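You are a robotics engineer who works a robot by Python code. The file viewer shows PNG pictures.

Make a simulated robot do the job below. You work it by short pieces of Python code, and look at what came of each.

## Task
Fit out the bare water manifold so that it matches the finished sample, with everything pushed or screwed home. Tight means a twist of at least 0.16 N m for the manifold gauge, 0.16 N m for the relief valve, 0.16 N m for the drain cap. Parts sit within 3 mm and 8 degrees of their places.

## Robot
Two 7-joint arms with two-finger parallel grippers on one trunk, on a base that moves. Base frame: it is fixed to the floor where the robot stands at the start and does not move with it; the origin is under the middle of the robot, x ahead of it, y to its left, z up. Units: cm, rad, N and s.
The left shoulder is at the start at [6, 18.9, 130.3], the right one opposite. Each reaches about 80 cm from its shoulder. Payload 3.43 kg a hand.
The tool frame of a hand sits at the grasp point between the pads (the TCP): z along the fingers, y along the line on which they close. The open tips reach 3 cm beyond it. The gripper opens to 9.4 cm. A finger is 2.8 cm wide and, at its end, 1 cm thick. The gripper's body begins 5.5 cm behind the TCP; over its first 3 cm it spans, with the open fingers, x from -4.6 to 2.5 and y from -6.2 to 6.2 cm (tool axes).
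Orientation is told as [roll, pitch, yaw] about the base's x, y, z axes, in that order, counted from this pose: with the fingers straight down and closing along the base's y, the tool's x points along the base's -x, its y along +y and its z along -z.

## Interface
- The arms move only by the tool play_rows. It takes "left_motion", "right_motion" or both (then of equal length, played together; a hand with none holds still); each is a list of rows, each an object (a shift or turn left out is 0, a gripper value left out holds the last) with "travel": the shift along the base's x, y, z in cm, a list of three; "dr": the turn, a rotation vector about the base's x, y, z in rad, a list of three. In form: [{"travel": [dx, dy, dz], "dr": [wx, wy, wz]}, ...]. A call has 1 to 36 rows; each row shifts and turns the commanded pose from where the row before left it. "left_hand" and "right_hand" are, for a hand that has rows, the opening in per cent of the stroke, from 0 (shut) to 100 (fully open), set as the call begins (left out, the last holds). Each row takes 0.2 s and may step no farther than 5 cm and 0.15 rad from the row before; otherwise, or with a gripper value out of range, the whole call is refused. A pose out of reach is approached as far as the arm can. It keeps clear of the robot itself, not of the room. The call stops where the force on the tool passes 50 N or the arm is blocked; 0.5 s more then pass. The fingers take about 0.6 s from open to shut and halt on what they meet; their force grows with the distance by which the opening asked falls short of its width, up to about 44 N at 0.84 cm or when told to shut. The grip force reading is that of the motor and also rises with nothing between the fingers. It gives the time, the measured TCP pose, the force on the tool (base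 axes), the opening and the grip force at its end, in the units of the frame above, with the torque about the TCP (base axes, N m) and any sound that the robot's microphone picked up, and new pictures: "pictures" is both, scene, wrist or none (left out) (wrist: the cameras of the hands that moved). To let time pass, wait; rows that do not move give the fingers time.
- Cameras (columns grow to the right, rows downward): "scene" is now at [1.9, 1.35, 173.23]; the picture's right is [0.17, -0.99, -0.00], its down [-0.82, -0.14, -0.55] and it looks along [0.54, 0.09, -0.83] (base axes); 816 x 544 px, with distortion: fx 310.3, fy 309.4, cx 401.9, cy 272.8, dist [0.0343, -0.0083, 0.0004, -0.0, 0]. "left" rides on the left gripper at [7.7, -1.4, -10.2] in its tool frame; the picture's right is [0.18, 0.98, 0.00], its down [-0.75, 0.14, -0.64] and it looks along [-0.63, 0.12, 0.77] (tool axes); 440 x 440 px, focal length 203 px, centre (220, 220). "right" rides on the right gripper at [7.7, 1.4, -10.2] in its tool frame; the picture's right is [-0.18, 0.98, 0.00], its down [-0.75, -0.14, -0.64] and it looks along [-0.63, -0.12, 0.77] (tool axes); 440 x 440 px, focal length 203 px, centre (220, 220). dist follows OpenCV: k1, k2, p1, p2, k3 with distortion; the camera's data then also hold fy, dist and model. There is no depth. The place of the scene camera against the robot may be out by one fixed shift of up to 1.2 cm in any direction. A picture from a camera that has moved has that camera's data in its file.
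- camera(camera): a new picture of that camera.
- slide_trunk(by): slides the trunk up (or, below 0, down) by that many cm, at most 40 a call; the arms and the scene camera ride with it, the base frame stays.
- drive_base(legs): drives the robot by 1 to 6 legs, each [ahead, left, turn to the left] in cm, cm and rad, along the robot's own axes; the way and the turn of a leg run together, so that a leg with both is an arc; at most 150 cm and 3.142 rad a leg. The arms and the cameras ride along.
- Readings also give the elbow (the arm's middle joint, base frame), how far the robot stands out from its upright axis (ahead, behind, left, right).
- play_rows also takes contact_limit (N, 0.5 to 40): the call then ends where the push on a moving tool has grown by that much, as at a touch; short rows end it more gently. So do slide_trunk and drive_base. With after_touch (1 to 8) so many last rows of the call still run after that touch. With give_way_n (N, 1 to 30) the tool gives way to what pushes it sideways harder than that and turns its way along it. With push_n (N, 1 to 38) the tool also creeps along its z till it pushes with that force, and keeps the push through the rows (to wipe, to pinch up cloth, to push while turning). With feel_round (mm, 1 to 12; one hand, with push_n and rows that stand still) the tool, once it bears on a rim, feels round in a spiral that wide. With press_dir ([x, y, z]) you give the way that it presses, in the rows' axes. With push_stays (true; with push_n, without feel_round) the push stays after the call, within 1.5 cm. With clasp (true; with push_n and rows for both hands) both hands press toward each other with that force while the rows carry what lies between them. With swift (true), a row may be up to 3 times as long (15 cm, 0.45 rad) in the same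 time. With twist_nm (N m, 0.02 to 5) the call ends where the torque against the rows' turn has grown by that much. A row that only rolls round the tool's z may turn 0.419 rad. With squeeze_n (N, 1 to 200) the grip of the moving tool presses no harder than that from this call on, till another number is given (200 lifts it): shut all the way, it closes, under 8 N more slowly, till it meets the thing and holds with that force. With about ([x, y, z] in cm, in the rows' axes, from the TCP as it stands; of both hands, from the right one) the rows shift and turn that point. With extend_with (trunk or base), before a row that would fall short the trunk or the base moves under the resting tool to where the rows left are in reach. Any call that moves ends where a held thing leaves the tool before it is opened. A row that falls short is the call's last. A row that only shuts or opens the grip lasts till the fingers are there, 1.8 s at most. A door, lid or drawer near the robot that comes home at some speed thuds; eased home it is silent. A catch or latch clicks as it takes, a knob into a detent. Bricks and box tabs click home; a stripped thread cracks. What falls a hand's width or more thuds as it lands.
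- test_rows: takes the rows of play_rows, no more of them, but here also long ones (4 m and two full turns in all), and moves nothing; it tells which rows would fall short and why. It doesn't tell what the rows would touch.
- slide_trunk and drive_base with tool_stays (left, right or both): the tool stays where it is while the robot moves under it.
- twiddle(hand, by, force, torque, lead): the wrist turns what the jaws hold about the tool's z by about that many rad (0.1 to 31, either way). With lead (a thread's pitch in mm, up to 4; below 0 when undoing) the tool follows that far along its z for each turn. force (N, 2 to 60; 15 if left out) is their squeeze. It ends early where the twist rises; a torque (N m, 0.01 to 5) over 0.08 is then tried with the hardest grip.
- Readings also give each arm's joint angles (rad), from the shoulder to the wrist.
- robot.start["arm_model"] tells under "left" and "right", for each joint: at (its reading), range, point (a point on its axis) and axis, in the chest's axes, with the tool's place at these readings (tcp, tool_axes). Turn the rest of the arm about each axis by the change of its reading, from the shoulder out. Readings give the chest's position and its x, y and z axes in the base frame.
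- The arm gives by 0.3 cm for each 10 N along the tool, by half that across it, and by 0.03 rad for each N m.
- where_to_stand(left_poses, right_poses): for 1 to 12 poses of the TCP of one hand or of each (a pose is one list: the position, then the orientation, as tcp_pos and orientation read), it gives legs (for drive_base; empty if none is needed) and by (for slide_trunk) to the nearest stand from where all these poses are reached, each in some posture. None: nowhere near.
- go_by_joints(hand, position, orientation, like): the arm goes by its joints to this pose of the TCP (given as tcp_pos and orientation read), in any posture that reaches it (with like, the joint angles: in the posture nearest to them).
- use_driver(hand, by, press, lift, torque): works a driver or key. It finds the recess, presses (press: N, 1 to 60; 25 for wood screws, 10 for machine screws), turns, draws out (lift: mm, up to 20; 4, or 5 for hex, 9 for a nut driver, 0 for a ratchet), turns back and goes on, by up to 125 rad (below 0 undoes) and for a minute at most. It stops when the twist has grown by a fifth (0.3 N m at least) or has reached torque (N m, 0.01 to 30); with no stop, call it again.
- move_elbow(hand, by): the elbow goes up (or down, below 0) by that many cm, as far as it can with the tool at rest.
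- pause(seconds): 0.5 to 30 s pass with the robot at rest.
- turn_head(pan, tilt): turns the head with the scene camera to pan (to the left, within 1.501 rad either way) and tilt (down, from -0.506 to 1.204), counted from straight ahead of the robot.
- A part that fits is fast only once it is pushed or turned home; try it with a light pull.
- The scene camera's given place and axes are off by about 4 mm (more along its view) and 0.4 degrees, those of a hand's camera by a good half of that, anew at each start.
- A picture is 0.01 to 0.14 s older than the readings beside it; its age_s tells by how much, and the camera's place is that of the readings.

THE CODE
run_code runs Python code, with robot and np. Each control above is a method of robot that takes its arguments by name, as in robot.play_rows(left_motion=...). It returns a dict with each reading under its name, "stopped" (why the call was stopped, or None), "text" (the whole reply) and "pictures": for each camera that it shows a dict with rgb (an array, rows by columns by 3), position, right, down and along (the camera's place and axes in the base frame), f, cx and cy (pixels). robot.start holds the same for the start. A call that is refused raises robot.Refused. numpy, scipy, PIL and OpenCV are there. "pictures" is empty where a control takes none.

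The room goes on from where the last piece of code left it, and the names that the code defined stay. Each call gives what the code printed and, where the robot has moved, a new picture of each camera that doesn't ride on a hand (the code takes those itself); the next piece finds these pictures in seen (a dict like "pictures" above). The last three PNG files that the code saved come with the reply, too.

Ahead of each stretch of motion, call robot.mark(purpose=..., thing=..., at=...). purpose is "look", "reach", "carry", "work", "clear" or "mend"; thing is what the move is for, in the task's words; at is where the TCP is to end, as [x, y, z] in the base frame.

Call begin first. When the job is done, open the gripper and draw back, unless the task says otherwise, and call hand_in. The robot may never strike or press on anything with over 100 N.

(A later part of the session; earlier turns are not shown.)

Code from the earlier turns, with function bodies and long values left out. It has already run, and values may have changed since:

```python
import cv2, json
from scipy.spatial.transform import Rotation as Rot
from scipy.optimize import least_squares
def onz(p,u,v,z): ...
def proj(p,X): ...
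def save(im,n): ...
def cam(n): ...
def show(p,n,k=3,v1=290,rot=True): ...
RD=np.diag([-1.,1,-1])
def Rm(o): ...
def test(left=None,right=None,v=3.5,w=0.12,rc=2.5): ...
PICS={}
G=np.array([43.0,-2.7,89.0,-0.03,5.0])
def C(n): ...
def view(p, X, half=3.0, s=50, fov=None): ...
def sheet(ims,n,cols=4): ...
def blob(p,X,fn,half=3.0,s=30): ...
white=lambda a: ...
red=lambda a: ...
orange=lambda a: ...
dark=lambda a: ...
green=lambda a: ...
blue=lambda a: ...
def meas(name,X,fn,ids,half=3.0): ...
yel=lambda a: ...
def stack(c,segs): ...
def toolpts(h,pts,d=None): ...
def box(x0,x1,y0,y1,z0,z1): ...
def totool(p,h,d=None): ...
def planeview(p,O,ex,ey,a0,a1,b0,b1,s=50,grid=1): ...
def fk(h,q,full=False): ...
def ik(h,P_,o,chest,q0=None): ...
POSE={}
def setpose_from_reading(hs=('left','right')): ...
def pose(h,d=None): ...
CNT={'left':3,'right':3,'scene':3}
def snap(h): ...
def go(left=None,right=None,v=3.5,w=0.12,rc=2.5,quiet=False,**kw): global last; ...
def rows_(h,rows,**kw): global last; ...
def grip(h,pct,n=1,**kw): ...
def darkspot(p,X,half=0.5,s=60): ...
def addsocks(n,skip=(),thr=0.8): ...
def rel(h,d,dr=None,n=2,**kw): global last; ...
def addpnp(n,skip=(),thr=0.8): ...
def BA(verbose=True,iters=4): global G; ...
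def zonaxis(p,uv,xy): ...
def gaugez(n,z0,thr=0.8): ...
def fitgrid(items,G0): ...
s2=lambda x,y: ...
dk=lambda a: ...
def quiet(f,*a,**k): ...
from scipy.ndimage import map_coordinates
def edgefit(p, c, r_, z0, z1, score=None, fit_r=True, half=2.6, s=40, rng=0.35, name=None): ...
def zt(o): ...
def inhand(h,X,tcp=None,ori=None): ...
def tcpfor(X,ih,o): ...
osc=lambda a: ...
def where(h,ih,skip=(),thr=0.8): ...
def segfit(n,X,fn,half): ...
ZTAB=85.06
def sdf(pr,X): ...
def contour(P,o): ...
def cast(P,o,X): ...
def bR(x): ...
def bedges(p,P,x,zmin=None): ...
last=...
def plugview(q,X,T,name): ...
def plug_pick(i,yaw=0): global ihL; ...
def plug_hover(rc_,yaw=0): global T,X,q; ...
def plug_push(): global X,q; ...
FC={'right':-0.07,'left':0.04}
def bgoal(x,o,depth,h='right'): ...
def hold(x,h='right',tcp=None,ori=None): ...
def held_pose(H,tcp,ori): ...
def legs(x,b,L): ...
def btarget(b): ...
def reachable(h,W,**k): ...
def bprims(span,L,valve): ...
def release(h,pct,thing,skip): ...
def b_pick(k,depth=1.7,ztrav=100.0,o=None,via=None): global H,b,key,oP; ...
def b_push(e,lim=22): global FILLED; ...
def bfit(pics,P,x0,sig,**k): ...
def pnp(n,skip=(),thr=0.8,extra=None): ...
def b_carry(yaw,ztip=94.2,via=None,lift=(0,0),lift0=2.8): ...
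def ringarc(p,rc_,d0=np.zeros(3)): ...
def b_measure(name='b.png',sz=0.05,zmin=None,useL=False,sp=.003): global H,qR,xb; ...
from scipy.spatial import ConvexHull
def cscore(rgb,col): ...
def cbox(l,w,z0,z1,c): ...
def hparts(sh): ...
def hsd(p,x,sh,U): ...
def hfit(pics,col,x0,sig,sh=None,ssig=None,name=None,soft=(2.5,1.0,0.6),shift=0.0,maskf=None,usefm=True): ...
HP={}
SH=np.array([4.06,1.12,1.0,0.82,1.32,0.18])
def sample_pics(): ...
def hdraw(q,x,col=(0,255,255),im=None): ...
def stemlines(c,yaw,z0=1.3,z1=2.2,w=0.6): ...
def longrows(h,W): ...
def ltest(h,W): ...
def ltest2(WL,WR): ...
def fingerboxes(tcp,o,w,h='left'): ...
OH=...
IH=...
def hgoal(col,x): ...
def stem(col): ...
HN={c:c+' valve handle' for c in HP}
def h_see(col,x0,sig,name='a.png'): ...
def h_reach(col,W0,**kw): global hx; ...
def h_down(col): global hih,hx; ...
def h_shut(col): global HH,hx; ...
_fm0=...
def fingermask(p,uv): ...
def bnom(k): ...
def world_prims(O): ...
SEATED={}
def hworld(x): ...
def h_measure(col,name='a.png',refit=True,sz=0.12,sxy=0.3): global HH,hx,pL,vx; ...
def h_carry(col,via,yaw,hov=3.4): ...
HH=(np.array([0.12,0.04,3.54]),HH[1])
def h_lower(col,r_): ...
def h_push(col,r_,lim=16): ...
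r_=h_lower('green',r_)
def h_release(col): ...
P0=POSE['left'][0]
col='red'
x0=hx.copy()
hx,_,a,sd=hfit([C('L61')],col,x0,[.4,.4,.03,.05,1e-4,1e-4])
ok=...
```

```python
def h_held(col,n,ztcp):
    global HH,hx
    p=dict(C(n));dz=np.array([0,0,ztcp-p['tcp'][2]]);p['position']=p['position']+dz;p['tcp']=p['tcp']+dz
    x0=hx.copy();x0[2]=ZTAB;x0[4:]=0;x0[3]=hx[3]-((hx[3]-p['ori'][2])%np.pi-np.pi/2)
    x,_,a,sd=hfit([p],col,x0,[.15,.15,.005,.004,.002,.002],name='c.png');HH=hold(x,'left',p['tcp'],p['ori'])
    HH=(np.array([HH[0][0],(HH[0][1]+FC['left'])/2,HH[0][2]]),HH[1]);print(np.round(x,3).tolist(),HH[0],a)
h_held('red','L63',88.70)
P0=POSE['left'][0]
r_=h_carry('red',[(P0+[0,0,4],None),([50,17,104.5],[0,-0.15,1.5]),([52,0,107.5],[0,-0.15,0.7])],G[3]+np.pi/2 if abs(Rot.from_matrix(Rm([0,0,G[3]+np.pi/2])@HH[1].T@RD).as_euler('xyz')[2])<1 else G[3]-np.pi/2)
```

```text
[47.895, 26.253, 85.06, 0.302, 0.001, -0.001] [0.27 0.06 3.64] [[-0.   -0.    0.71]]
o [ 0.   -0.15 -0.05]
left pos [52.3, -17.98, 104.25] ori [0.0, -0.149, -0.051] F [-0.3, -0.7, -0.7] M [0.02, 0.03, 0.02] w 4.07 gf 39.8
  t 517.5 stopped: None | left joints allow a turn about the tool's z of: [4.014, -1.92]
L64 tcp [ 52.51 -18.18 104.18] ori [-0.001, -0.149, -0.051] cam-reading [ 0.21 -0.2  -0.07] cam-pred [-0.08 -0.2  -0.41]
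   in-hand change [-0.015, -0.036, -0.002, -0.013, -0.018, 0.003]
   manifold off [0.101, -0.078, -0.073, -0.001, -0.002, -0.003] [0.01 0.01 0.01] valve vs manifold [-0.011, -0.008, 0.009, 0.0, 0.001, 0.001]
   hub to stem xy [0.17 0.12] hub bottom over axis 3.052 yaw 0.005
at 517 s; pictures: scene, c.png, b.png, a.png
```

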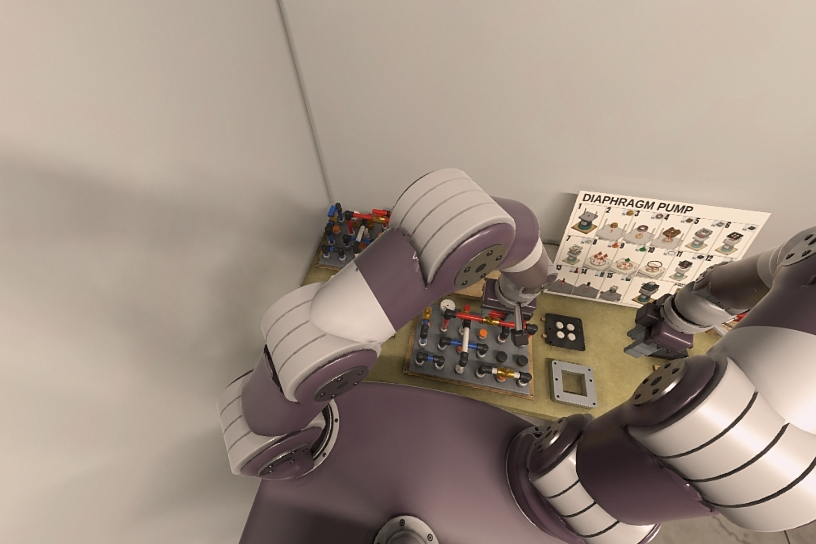

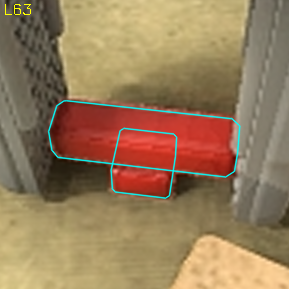

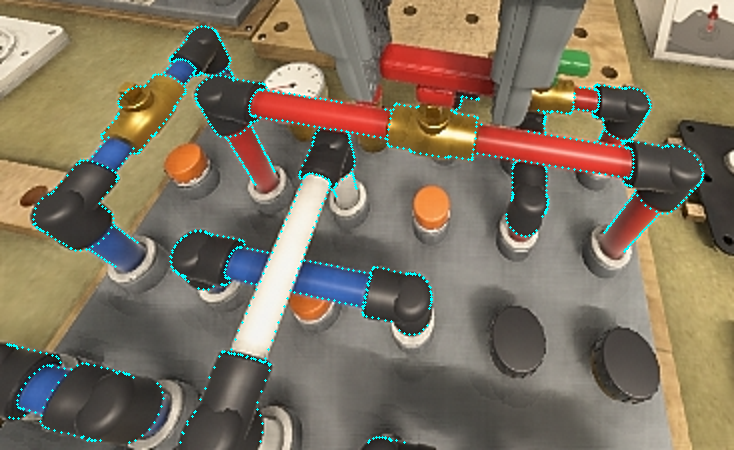

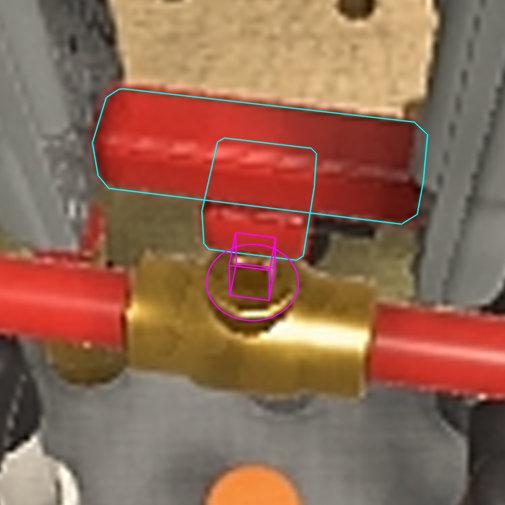

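```python
HH=(np.array([0.27,0.04,3.64]),HH[1])
r_=h_lower('red',r_)
if np.linalg.norm(r_[0][:2])<0.15: r2,txt=h_push('red',r_)
```

```text
left pos [52.38, -18.06, 103.61] ori [0.002, -0.149, -0.051] F [0.4, -0.3, 0.5] M [0.02, -0.04, 0.01] w 4.07 gf 39.6
  t 518.1 stopped: None | left joints allow a turn about the tool's z of: [4.014, -1.92]
L65 tcp [ 52.6  -18.09 103.53] ori [0.001, -0.147, -0.05] cam-reading [ 0.22 -0.03 -0.08] cam-pred [-0.06 -0.02  0.06]
   in-hand change [-0.14, -0.011, -0.005, -0.008, -0.12, 0.002]
   manifold off [0.026, -0.048, -0.031, 0.0, -0.001, -0.003] [0.01 0.01 0.01] valve vs manifold [-0.016, 0.002, 0.01, -0.001, 0.001, 0.001]
   hub to stem xy [0.   0.08] hub bottom over axis 2.364 yaw 0.003
left pos [52.36, -17.79, 102.58] ori [0.004, -0.148, -0.052] F [-1.4, -1.5, 3.7] M [0.13, 0.02, -0.02] w 4.07 gf 39.9
  t 521.4 stopped: stopped in row 14 (left hand): the force on the tool changed by as much as was asked; the commanded pose now lies on the row's line, as far along as the tool got | left joints allow a turn about the tool's z of: [4.014, -1.92] / heard: snap / stopped in row 14 (left hand): the force on the tool changed by as much as was asked; the commanded pose now lies on the row's line, as far along as the tool got
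L66 tcp [ 52.45 -17.99 102.64] ori [0.004, -0.148, -0.05] cam-reading [ 0.09 -0.2   0.06] cam-pred [ 0.09 -0.2   0.06]
   in-hand change [-0.032, 0.025, -0.003, -0.002, -0.042, -0.003]
   manifold off [-0.117, -0.021, 0.01, 0.001, -0.001, -0.002] [0.01 0.01 0.01] valve vs manifold [-0.014, -0.011, 0.01, -0.0, 0.0, 0.001]
   hub to stem xy [ 0.01 -0.02] hub bottom over axis 1.426 yaw 0.004
at 521 s; pictures: scene, a.png, b.png, c.png
```

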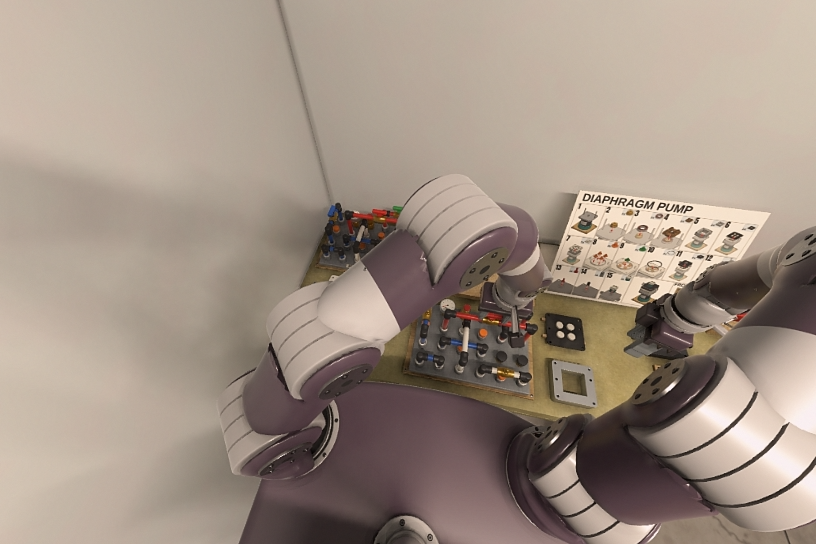

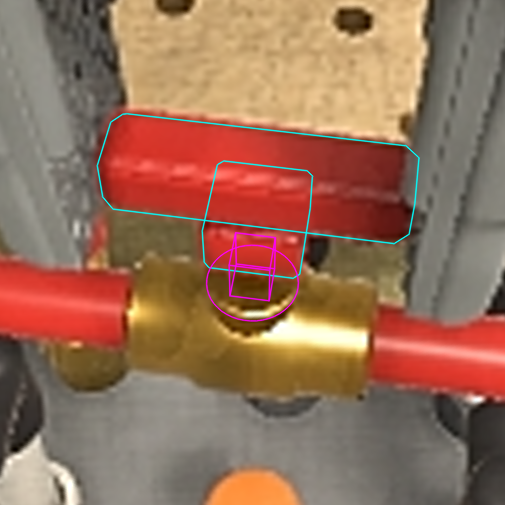

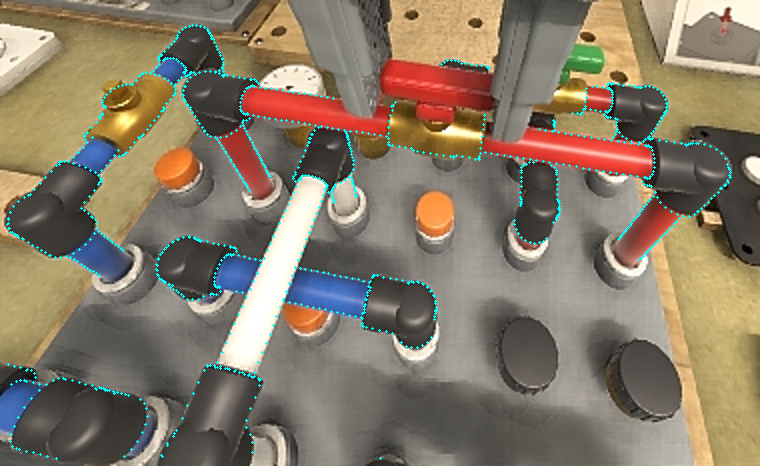

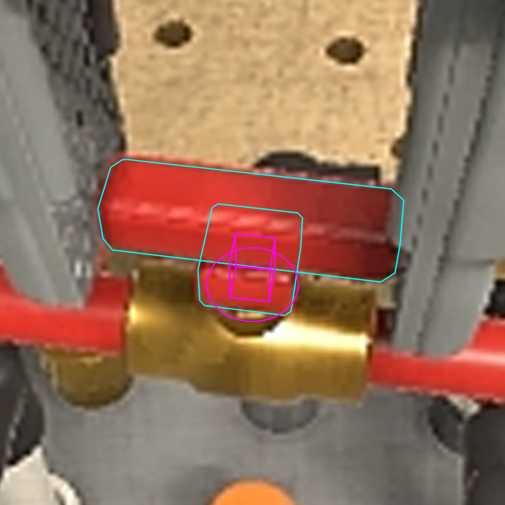

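```python
h_release('red')
P0=POSE['left'][0]
ok=h_reach('blue',[([P0[0],P0[1],107.3],None),([55,4,106],[0,-0.22,0.7])])
print(ok,last['left_joint angles'],last['left_elbow'])
show(PICS['L%d'%(CNT['left']-1)],'r.png')
```

```text
left pos [52.53, -17.92, 102.63] ori [0.004, -0.146, -0.052] F [-0.2, 0.2, -0.4] M [-0.05, 0.01, -0.04] w 5.15 gf 0.0
  t 522.2 stopped: None | left joints allow a turn about the tool's z of: [4.014, -1.92]
L67 tcp [ 52.72 -17.93 102.69] ori [0.006, -0.148, -0.052] cam-reading [ 0.19 -0.01  0.06] cam-pred [0.27 0.06 0.05]
left pos [59.54, 30.37, 91.06] ori [-0.004, -0.317, 1.266] F [-0.1, -0.8, 0.2] M [0.02, -0.01, 0.0] w 5.15 gf 0.1
  t 526.6 stopped: None | left joints allow a turn about the tool's z of: [5.585, -1.396]
L68 tcp [59.82 30.26 91.09] ori [-0.004, -0.319, 1.265] cam-reading [ 0.28 -0.11  0.03] cam-pred [-0.04  0.18 -0.03]
   blue [60.251, 31.464, 85.05, -0.316, -0.0, -0.0] dil 0.28 sd [0.01 0.03 0.03 0.01 0.   0.  ]
moved [ 0.    0.02 -0.01 -0.01]
True [0.262, 0.602, 0.846, 1.395, -1.157, 0.288, 2.122] [46.55, 21.26, 135.18]
at 527 s; pictures: scene, a.png, r.png
```

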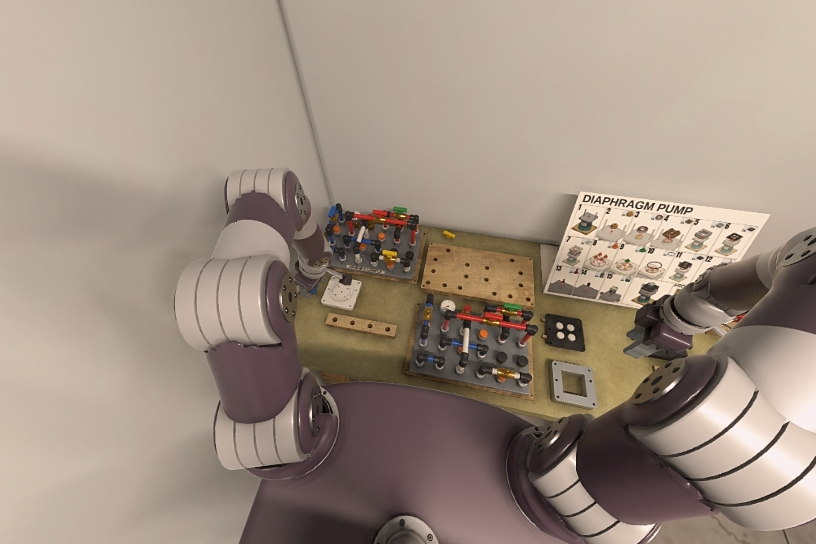

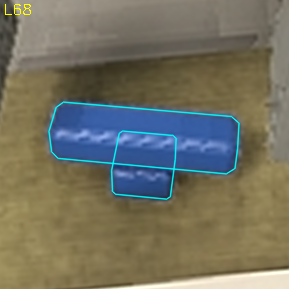

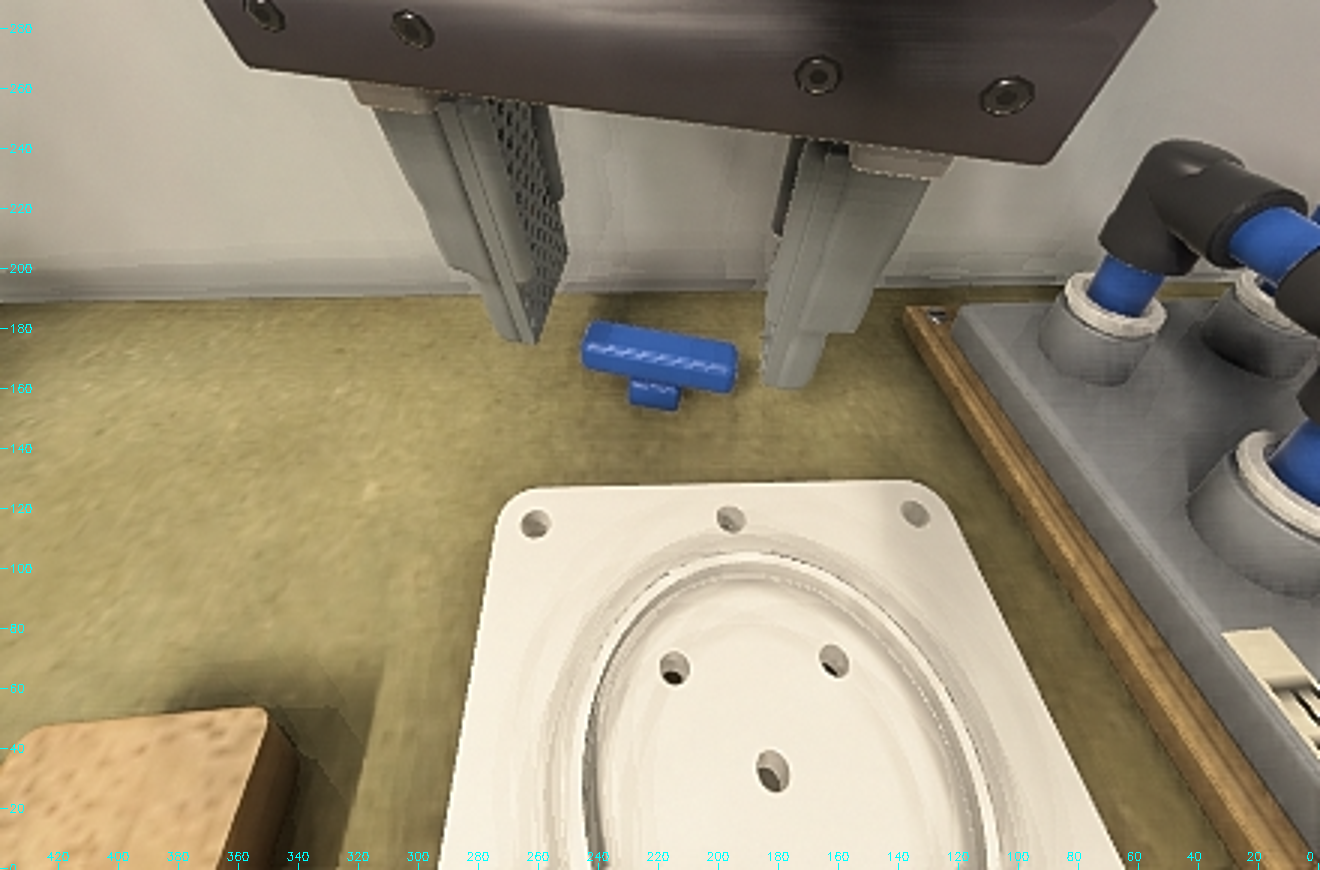

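```python
col='blue';p=C('L68');print('plate edge',onz(p,265,127,ZTAB+1.2),onz(p,135,130,ZTAB+1.2),'wall',onz(p,300,189,ZTAB),onz(p,150,192,ZTAB))
zs=[]
if h_down(col):
    zs+=[last['left_tcp_pos'][2],POSE['left'][0][2]];pre=inhand('left',hx[:3]);ok=h_shut(col);zs+=[last['left_tcp_pos'][2],POSE['left'][0][2]];print(ok,'pre',pre,zs)
    h_held(col,'L%d'%(CNT['left']-1),np.mean(zs))
```

```text
plate edge [56.85 27.99 86.26] [65.52 27.41 86.26] wall [53.07 35.64 85.06] [68.19 35.16 85.06]
left pos [59.96, 30.95, 88.59] ori [-0.002, -0.316, 1.256] F [0.0, 0.2, 0.0] M [-0.02, 0.0, 0.01] w 5.15 gf 0.1
  t 527.9 stopped: None | left joints allow a turn about the tool's z of: [5.76, -1.571]
L69 tcp [60.11 30.83 88.57] ori [-0.002, -0.319, 1.256] cam-reading [ 0.15 -0.12 -0.02] cam-pred [ 0.01 -0.08 -0.08]
   blue [60.294, 31.441, 85.036, -0.313, 0.0, -0.0] dil 0.33 sd [0.01 0.04 0.03 0.01 0.   0.  ]
in hand [0.08 0.02 2.3 ] want [0.15 0.04 2.35] yaw err 0.00244621170368875
left pos [59.96, 30.71, 88.5] ori [-0.002, -0.316, 1.254] F [0.4, 0.2, 0.1] M [0.04, -0.01, 0.02] w 4.08 gf 39.4
  t 528.4 stopped: None | left joints allow a turn about the tool's z of: [5.76, -1.571]
L70 tcp [60.09 30.74 88.55] ori [-0.001, -0.318, 1.255] cam-reading [0.13 0.03 0.05] cam-pred [-0.01 -0.09 -0.02]
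[60.252, 31.405, 85.042, -0.323, 0.003, 0.001] held [0.45 0.06 3.55] [0.02 0.05 0.04 0.01 0.03 0.01]
True pre [0.5  0.02 3.56] [88.59, np.float64(88.57121103321946), 88.5, np.float64(88.54984968871514)]
[60.246, 31.384, 85.06, -0.318, 0.0, 0.001] [0.47 0.05 3.52] [[-0.   -0.    0.29]]
at 528 s; pictures: scene, b.png, c.png
```

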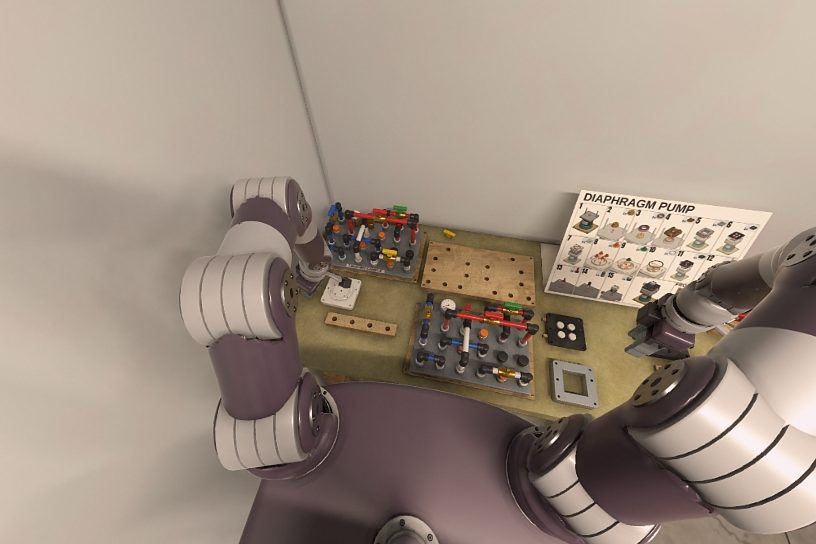

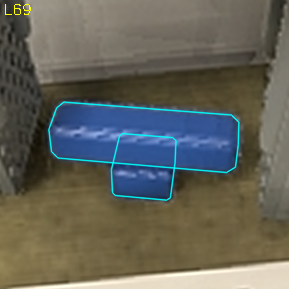

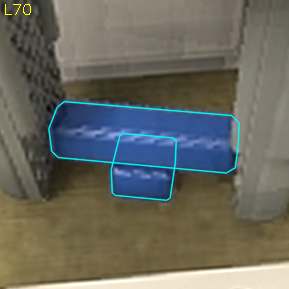

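```python
P0=POSE['left'][0];o=POSE['left'][1]
r_=h_carry('blue',[(P0-zt(o)*4.5,None),([55.5,12,103.5],[0,-0.32,1.45])],G[3])
```

```text
o [-0.   -0.32  1.54]
left pos [53.35, -3.57, 101.94] ori [-0.004, -0.319, 1.544] F [-0.1, 0.1, 0.0] M [0.0, -0.01, -0.02] w 4.08 gf 39.6
  t 531.8 stopped: None | left joints allow a turn about the tool's z of: [5.411, -0.524]
L71 tcp [ 53.39  -3.53 101.93] ori [-0.004, -0.32, 1.541] cam-reading [ 0.04  0.04 -0.01] cam-pred [-0.01  0.07  0.08]
   in-hand change [0.011, -0.004, -0.003, -0.001, -0.001, 0.001]
Traceback (most recent call last):
  File "code102", line 25, in h_measure
    xw,sdw=bfit([p],world_prims(O),np.r_[O+OFFW,0,0,0],[sxy,sxy,sz,.004,.003,.003],zmin=89.4,name='b.png')
           ~~~~^^^^^^^^^^^^^^^^^^^^^^^^^^^^^^^^^^^^^^^^^^^^^^^^^^^^^^^^^^^^^^^^^^^^^^^^^^^^^^^^^^^^^^^^^^^
  File "code76", line 5, in bfit
    sig=list(sig);sig[4]=min(sig[4],0.007);return _bfit(pics,P,x0,sig,**k)
                                                  ~~~~~^^^^^^^^^^^^^^^^^^^
  File "code58", line 78, in bfit
    sol=least_squares(res,x,x_scale=sig);x=sol.x
  File "code58", line 76, in res
    r=np.concatenate([((proj(p,y[:3]+X@bR(y).T)-E)*N).sum(1)*w_ for p,X,E,N,w_ in data]);c=max(0.5,rg/5)
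ValueError: need at least one array to concatenate
at 532 s; pictures: scene
```

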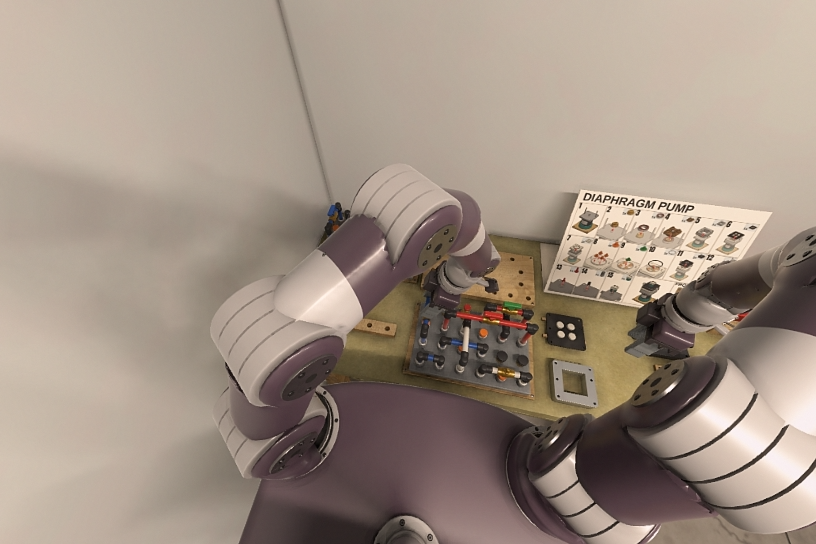

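```python
def fingermask(p,uv):
    m=_fm0(p,uv)
    for P in p.get('hide',[]):
        if ((P-p['position'])@p['along']).min()<1.5: continue
        eq=ConvexHull(proj(p,P)).equations;m=m|((uv@eq[:,:2].T+eq[:,2]).max(1)<1.8)
    return m
r_=h_measure('blue')
```

```text
L72 tcp [ 53.39  -3.53 101.93] ori [-0.004, -0.32, 1.541] cam-reading [ 0.04  0.04 -0.01] cam-pred [0. 0. 0.]
   in-hand change [0.011, -0.004, -0.003, -0.001, -0.001, 0.001]
   manifold off [-0.004, -0.04, -0.042, -0.002, 0.0, -0.004] [0.01 0.01 0.01] valve vs manifold [0.004, -0.027, 0.004, -0.001, 0.0, 0.0]
   hub to stem xy [ 0.   -0.15] hub bottom over axis 3.523 yaw -0.004
at 532 s; pictures: b.png, a.png
```

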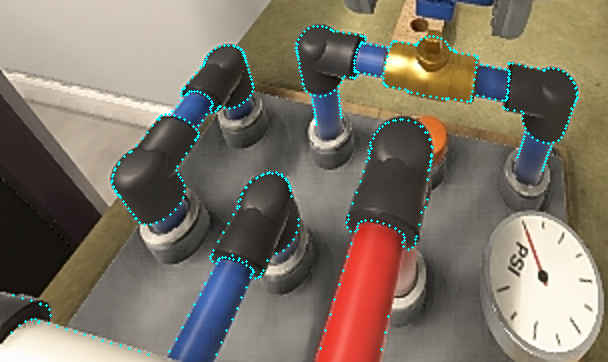

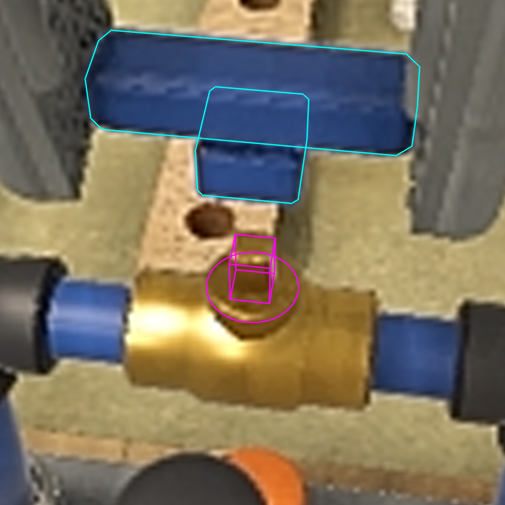

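```python
r_=h_lower('blue',r_)
if np.linalg.norm(r_[0][:2])<0.15: r2,txt=h_push('blue',r_)
```

```text
left pos [53.34, -3.84, 100.65] ori [-0.004, -0.32, 1.544] F [-0.1, 0.9, -0.2] M [0.03, -0.01, -0.03] w 4.08 gf 39.3
  t 532.6 stopped: None | left joints allow a turn about the tool's z of: [5.585, -0.524]
L73 tcp [ 53.44  -3.85 100.81] ori [-0.002, -0.322, 1.543] cam-reading [ 0.1  -0.01  0.16] cam-pred [ 0.05 -0.19  0.06]
   in-hand change [0.004, -0.023, -0.004, -0.002, -0.013, 0.001]
   manifold off [0.035, -0.084, 0.125, 0.001, -0.004, -0.004] [0.01 0.01 0.01] valve vs manifold [0.01, -0.057, 0.002, -0.001, 0.0, -0.0]
   hub to stem xy [-0.    0.09] hub bottom over axis 2.241 yaw -0.003
left pos [53.19, -3.77, 99.97] ori [-0.006, -0.318, 1.546] F [-2.3, -2.3, 1.9] M [-0.07, -0.12, -0.02] w 4.08 gf 39.4
  t 535.5 stopped: stopped in row 12 (left hand): the force on the tool changed by as much as was asked; the commanded pose now lies on the row's line, as far along as the tool got | left joints allow a turn about the tool's z of: [5.585, -0.524] / heard: snap / stopped in row 12 (left hand): the force on the tool changed by as much as was asked; the commanded pose now lies on the row's line, as far along as the tool got
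L74 tcp [ 53.45  -3.75 100.01] ori [-0.009, -0.318, 1.545] cam-reading [0.26 0.02 0.04] cam-pred [0.26 0.02 0.04]
   in-hand change [-0.002, -0.019, -0.003, -0.003, -0.012, 0.0]
   manifold off [0.046, -0.024, 0.062, -0.0, -0.003, -0.004] [0.01 0.01 0.01] valve vs manifold [0.011, -0.049, 0.0, 0.0, 0.0, 0.0]
   hub to stem xy [-0.02  0.07] hub bottom over axis 1.507 yaw -0.002
at 535 s; pictures: scene, a.png, b.png, c.png
```

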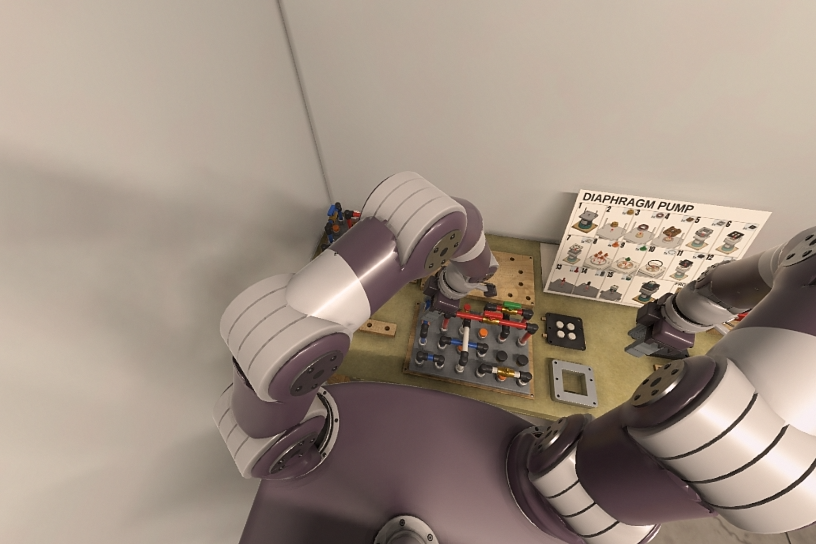

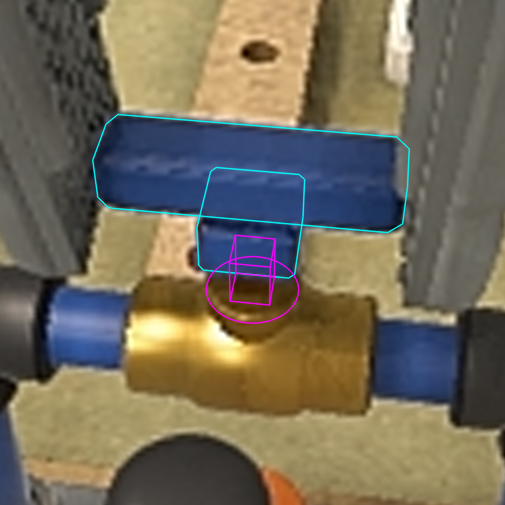

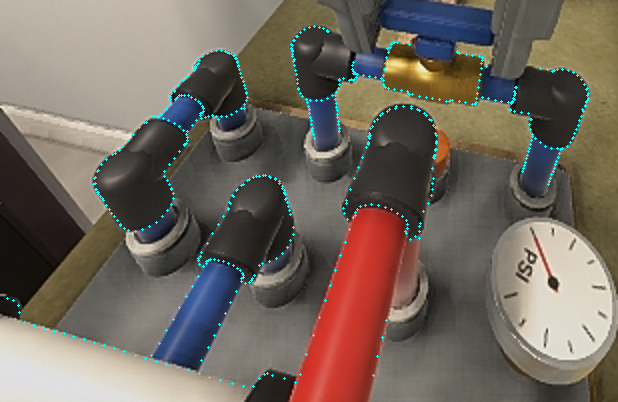

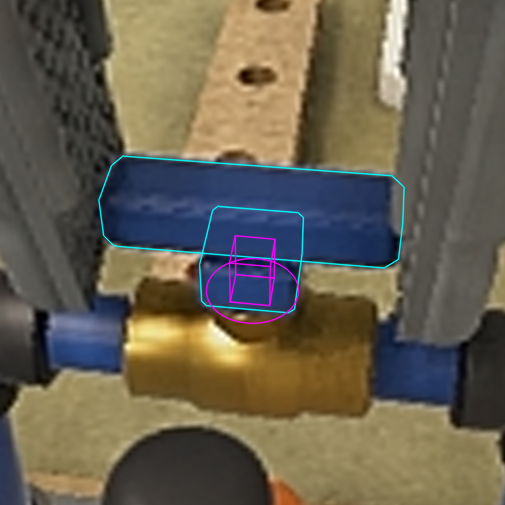

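```python
P0=POSE['left'][0];print(last['left_joint angles'],last['chest position'])
for LEAN in(-0.54,-0.57,-0.60):
    OH['yellow']=[0,LEAN,HP['yellow'][3]-np.pi/2];oY=OH['yellow'];tg=hgoal('yellow',HP['yellow']);up=-zt(oY)
    W=[([P0[0],P0[1]-0.8,105.3],None),([68,-6.5,105],[0,-0.45,0.35]),(tg+up*5.5,oY),(tg+up*2.6,None),(tg-up*0.5,None)]
    print(LEAN,end=' ');test(left=W,rc=2.5,v=3.8)
    o2=[0,LEAN,G[3]];t2=tcpfor(stem('yellow')[:3]+[0,0,1.4+1.32],IH['yellow'],o2)
    for db in([10,0],[13,0],[16,0],[12,5],[14,8]):
        t=t2+[db[0],db[1],0]
        print('    ',db,end=' ');ltest2(W+[(tg+up*6,None),([74,-10,105],[0,LEAN,-0.2]),(t+[0,0,9],o2),(t-[0,0,0.6],None)],[(POSE['right'][0],None)])
```

```text
[-0.679, 0.464, 0.661, 1.494, -0.379, 0.749, 2.532] [16.37, -4.31, 123.35]
-0.54 21 left hand would fall short: row 21 (row 21: the arm is stretched; short by 1.2 cm and 0.0 rad; the last pose is in reach with the trunk moved by -5.0 cm; with extend_with the robot looks for a place from which the rows are in reach)
     [10, 0] left hand would fall short: row 5 (row 5: the arm is stretched; short by 0.9 cm and 0.0 rad; another posture of the arm reaches the last pose; with extend_with the robot looks for a place from which the rows are in reach)
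     [13, 0] left hand would fall short: row 5 (row 5: the arm is stretched; short by 0.9 cm and 0.0 rad; another posture of the arm reaches the last pose; with extend_with the robot looks for a place from which the rows are in reach)
     [16, 0] left hand would fall short: row 5 (row 5: the arm is stretched; short by 0.9 cm and 0.0 rad; another posture of the arm reaches the last pose; with extend_with the robot looks for a place from which the rows are in reach)
     [12, 5] left hand would fall short: row 5 (row 5: the arm is stretched; short by 0.9 cm and 0.0 rad; another posture of the arm reaches the last pose; with extend_with the robot looks for a place from which the rows are in reach)
     [14, 8] left hand would fall short: row 5 (row 5: the arm is stretched; short by 0.9 cm and 0.0 rad; another posture of the arm reaches the last pose; with extend_with the robot looks for a place from which the rows are in reach)
-0.57 21 left hand would fall short: row 21 (row 21: the arm is stretched; short by 0.6 cm and 0.0 rad; the last pose is in reach with the trunk moved by -5.0 cm; with extend_with the robot looks for a place from which the rows are in reach)
     [10, 0] every row is in reach
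     [13, 0] every row is in reach
     [16, 0] every row is in reach
     [12, 5] every row is in reach
     [14, 8] every row is in reach
-0.6 21 every row is in reach
     [10, 0] every row is in reach
     [13, 0] every row is in reach
     [16, 0] every row is in reach
     [12, 5] every row is in reach
     [14, 8] every row is in reach
at 535 s; pictures: scene
```

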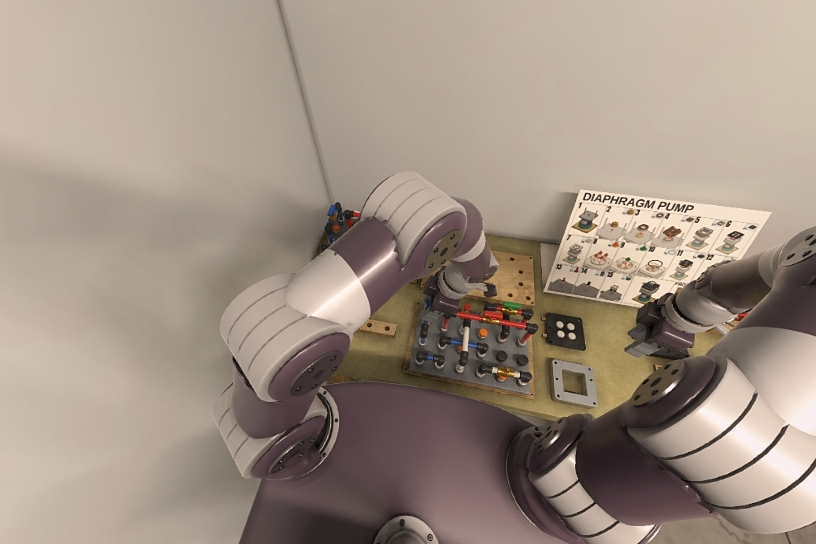

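```python
OH['yellow']=[0,-0.62,HP['yellow'][3]-np.pi/2];IH['yellow']=np.array([0.28,FC['left'],2.45])
h_release('blue')
P0=POSE['left'][0]
ok=h_reach('yellow',[([P0[0],P0[1]-0.8,105.3],None),([68,-6.5,105],[0,-0.47,0.35])])
print(ok,last['left_joint angles'],last['left_elbow'],last['chest position'])
show(PICS['L%d'%(CNT['left']-1)],'r.png')
```

```text
left pos [53.11, -3.55, 100.02] ori [-0.006, -0.321, 1.544] F [-0.1, 0.9, -0.4] M [0.0, 0.0, 0.01] w 5.16 gf 0.1
  t 536.8 stopped: None | left joints allow a turn about the tool's z of: [5.585, -0.524]
L75 tcp [53.42 -3.58 99.95] ori [-0.006, -0.32, 1.542] cam-reading [ 0.31 -0.03 -0.07] cam-pred [-0.03  0.17 -0.06]
left pos [85.48, -5.39, 90.67] ori [0.008, -0.615, -0.396] F [0.1, 0.1, -0.6] M [0.01, 0.01, -0.01] w 5.16 gf 0.1
  t 541.4 stopped: None | left joints allow a turn about the tool's z of: [2.618, -3.316]
L76 tcp [85.68 -5.57 90.61] ori [0.006, -0.616, -0.397] cam-reading [ 0.2  -0.18 -0.06] cam-pred [ 0.05 -0.04 -0.02]
   yellow [88.118, -6.524, 85.003, 1.217, -0.0, 0.0] dil -0.17 sd [0.07 0.02 0.04 0.01 0.   0.  ]
moved [-0.03  0.   -0.03  0.04]
True [-0.291, 1.55, -0.155, 0.909, 0.237, 0.23, -0.316] [52.71, 6.0, 122.74] [16.42, -4.17, 123.34]
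at 541 s; pictures: scene, a.png, r.png
```

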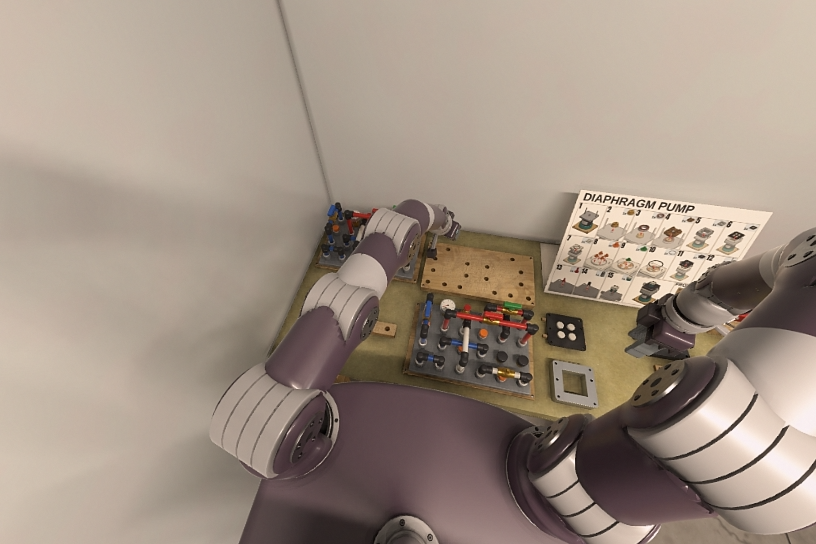

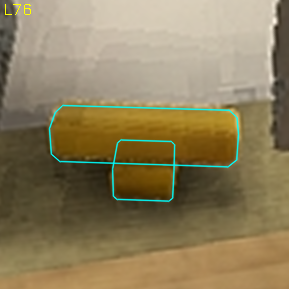

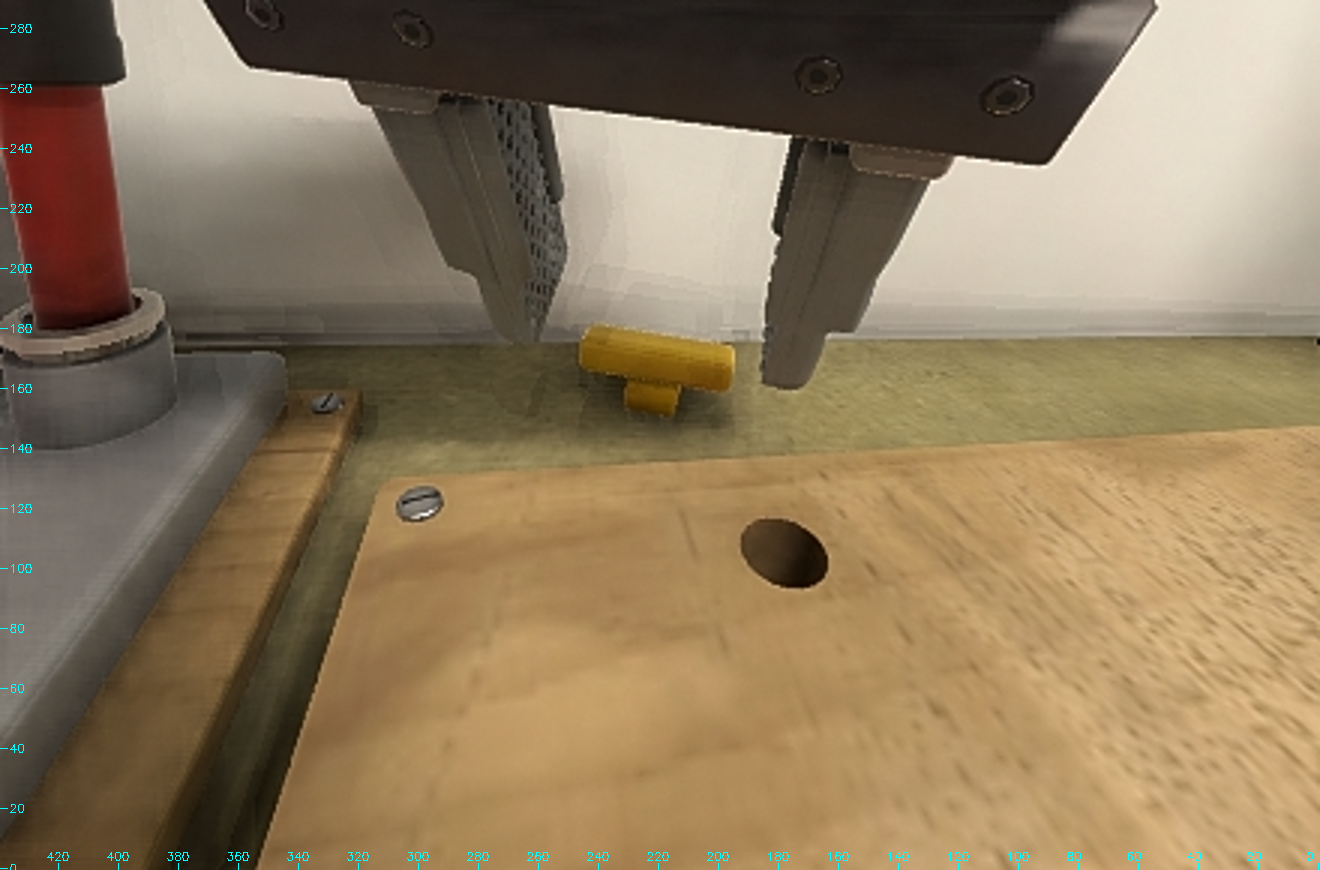

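```python
col='yellow';p=C('L76');print('wall',onz(p,300,174.5,ZTAB),onz(p,100,176,ZTAB))
hx=np.array([88.08,-6.51,ZTAB,1.195,0,0])
o=OH[col]=[0,-0.62,hx[3]-np.pi/2];up=-zt(o);tg=hgoal(col,hx);d=tg-POSE['left'][0];dl=d-up*(d@up);dr=Rot.from_matrix(Rm(o)@Rm(POSE['left'][1]).T).as_rotvec()
print(tg,d,dl,dr,'xmax',np.vstack(fingerboxes(tg,o,5.2))[:,0].max())
rel('left',d-0.15*dl,dr*0.85,n=4,contact_limit=6)
hx,sd,n=h_see(col,hx,[.3,.3,.03,.02,1e-4,1e-4],'b.png');hih=inhand('left',hx[:3]+[0,0,1.32]);print('in hand',hih,'want',IH[col],'yaw err',(hx[3]-POSE['left'][1][2])%np.pi-np.pi/2)
zs=[last['left_tcp_pos'][2],POSE['left'][0][2]]
show(PICS[n],'r.png')
```

```text
wall [91.64 -0.08 85.06] [ 90.8  -21.49  85.06]
[86.95 -6.11 88.54] [ 1.27 -0.54 -2.07] [-0.07 -0.   -0.05] [-0.01 -0.    0.02] xmax 91.0438178932062
left pos [86.6, -6.15, 88.49] ori [0.005, -0.624, -0.378] F [0.2, -0.4, -1.0] M [-0.01, 0.0, 0.0] w 5.16 gf 0.0
  t 543.5 stopped: None | left joints allow a turn about the tool's z of: [2.793, -3.142]
L77 tcp [86.87 -6.21 88.53] ori [0.004, -0.624, -0.378] cam-reading [ 0.27 -0.06  0.04] cam-pred [-0.09 -0.11 -0.01]
   yellow [87.981, -6.497, 85.075, 1.185, 0.0, 0.0] dil -0.58 sd [0.06 0.02 0.03 0.01 0.   0.  ]
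in hand [0.33 0.13 2.4 ] want [0.28 0.04 2.45] yaw err -0.00807372087797531
at 543 s; pictures: scene, b.png, r.png
```

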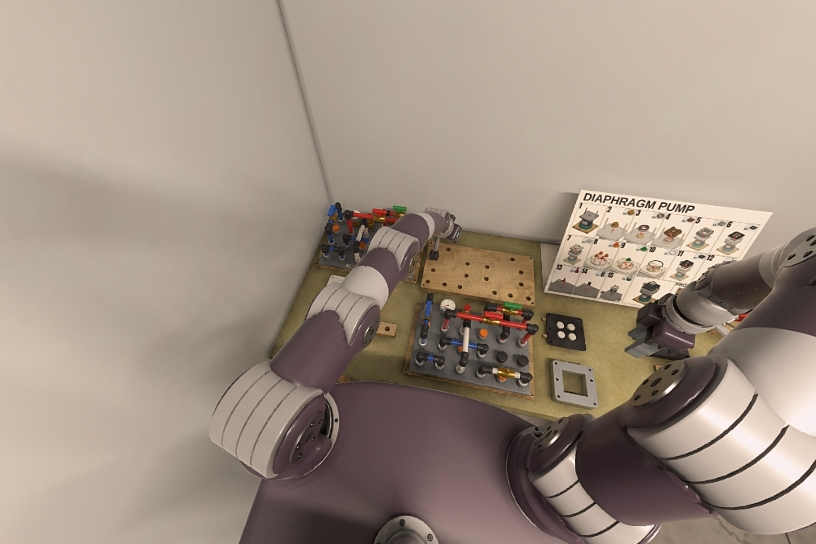

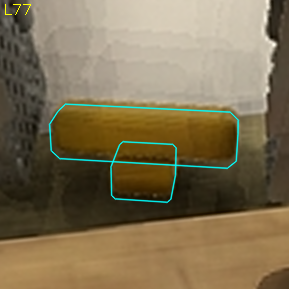

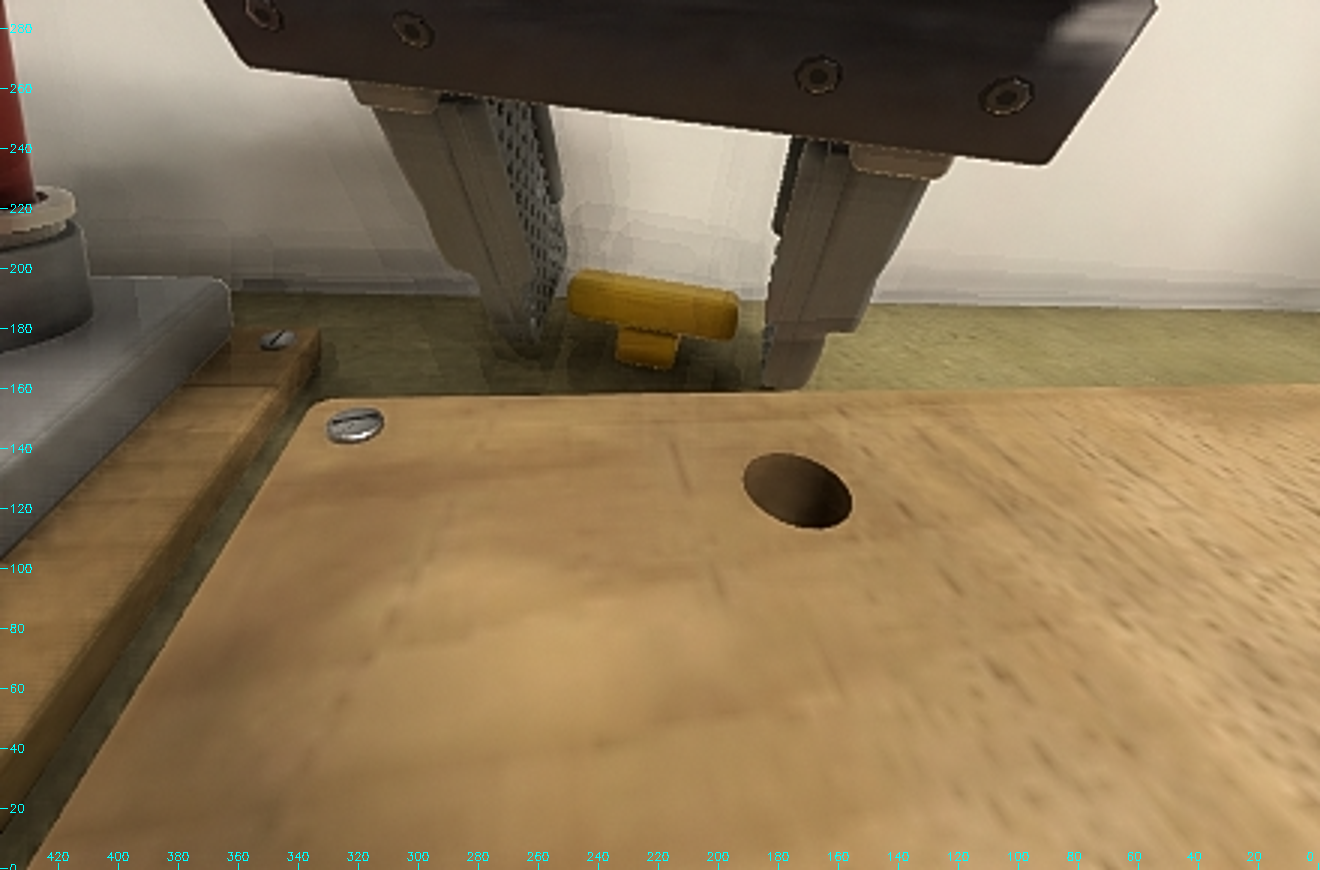

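```python
def hedge(p,x0,sig,name=None,rngs=(2.5,2,1.5)):
    x0=np.array(x0,float);x=x0.copy();sig=np.array(sig,float);im=cv2.GaussianBlur(p['rgb'].astype(np.float32),(0,0),0.6);pp=dict(p);pp['hide']=[]
    for rg in rngs:
        X=[];N=[];parts=hparts(SH);uvs=[proj(p,x[:3]+P@bR(x).T) for P in parts];hs=[ConvexHull(u) for u in uvs]
        for i,(P,uv,h_) in enumerate(zip(parts,uvs,hs)):
            v=h_.vertices
            for a,b_ in zip(v,np.roll(v,-1)):
                L=np.linalg.norm(uv[b_]-uv[a])
                if L<4: continue
                t=(uv[b_]-uv[a])/L
                for s in np.arange(1.2,L-1.1,1.2)/L:
                    u=uv[a]+s*(uv[b_]-uv[a]);eq=hs[1-i].equations
                    if (eq[:,:2]@u+eq[:,2]).max()>1.5: X.append(P[a]+s*(P[b_]-P[a]));N.append([t[1],-t[0]])
        X=np.array(X);N=np.array(N);uv=proj(p,x[:3]+X@bR(x).T);k=~_fm0(pp,uv)|(np.abs(X[:,0])<1.7);X,N,uv=X[k],N[k],uv[k]
        ts=np.arange(-rg-.5,rg+.51,0.25);pt=uv[:,None]+N[:,None]*ts[None,:,None]
        val=np.stack([map_coordinates(im[...,c],[pt[...,1],pt[...,0]],order=1,mode='nearest') for c in range(3)],-1)
        g=np.linalg.norm(val[:,4:]-val[:,:-4],axis=2);tt=ts[2:-2];k=(g*np.exp(-0.5*(tt/rg)**2)).argmax(1);w_=np.clip(g[np.arange(len(k)),k]/25,0,1)
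        gg=np.where(np.abs(tt[None]-tt[k][:,None])<=0.76,g,0)**3;E=uv+N*((gg*tt).sum(1)/(gg.sum(1)+1e-9))[:,None]
        def res(y):
            r=((proj(p,y[:3]+X@bR(y[:6]).T)-E)*N).sum(1)*w_+y[6]*w_;c=0.5
            return np.r_[np.sign(r)*c*np.sqrt(np.log1p((r/c)**2))/0.7,(y[:6]-x0)/sig,y[6]/0.4]
        sol=least_squares(res,np.r_[x,0],x_scale=np.r_[sig,.3]);x=sol.x[:6]
    if name: save(hdraw(view(p,x[:3]+[0,0,1],3.2,80),x),name)
    return x,sol.x[6]
grip('left',34)
n=snap('left');zs+=[last['left_tcp_pos'][2],POSE['left'][0][2]];print(zs)
p=dict(C(n));dz=np.array([0,0,np.mean(zs)-p['tcp'][2]]);p['position']=p['position']+dz;p['tcp']=p['tcp']+dz
x0=hx.copy();x0[:2]=(p['tcp']+(Rm(p['ori'])@RD)@[hih[0],0.04,hih[2]])[:2];x0[2]=ZTAB;x0[3]=p['ori'][2]+np.pi/2
x,dl_=hedge(p,x0,[.2,.2,.005,.004,.003,.003],'c.png');HH=hold(x,'left',p['tcp'],p['ori']);print(np.round(x,3).tolist(),dl_,HH[0])
# the same edge fit on the earlier handles, to compare with what the seating showed
for k,c_,zt_ in(('L56','green',88.57),('L63','red',88.70),('L70','blue',88.55)):
    q=dict(C(k));dz=np.array([0,0,zt_-q['tcp'][2]]);q['position']=q['position']+dz;q['tcp']=q['tcp']+dz
    x1=np.r_[(q['tcp']+(Rm(q['ori'])@RD)@{'green':[.12,.04,3.54],'red':[.27,.04,3.64],'blue':[.47,.04,3.52]}[c_])[:2],ZTAB,q['ori'][2]+np.pi/2,0,0]
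    x2,dl_=hedge(q,x1,[.2,.2,.005,.004,.003,.003]);print(k,hold(x2,'left',q['tcp'],q['ori'])[0],dl_)
```

```text
left pos [86.74, -6.11, 88.33] ori [-0.002, -0.625, -0.373] F [0.7, 0.2, -0.2] M [-0.02, -0.05, -0.01] w 4.09 gf 40.1
  t 544.0 stopped: None | left joints allow a turn about the tool's z of: [2.793, -3.142]
L78 tcp [86.85 -6.31 88.45] ori [-0.002, -0.625, -0.376] cam-reading [ 0.11 -0.2   0.12] cam-pred [-0.03 -0.09 -0.08]
[88.49, np.float64(88.53352855223912), 88.33, np.float64(88.45430924125523)]
[88.172, -6.835, 85.06, 1.196, 0.0, 0.002] 0.20837784025143485 [0.83 0.   3.58]
L56 [0.07 0.09 3.54] 0.15030001146096728
L63 [0.25 0.04 3.64] 0.4408903093242135
L70 [0.44 0.07 3.53] 0.22951735928834713
at 544 s; pictures: scene, c.png
```

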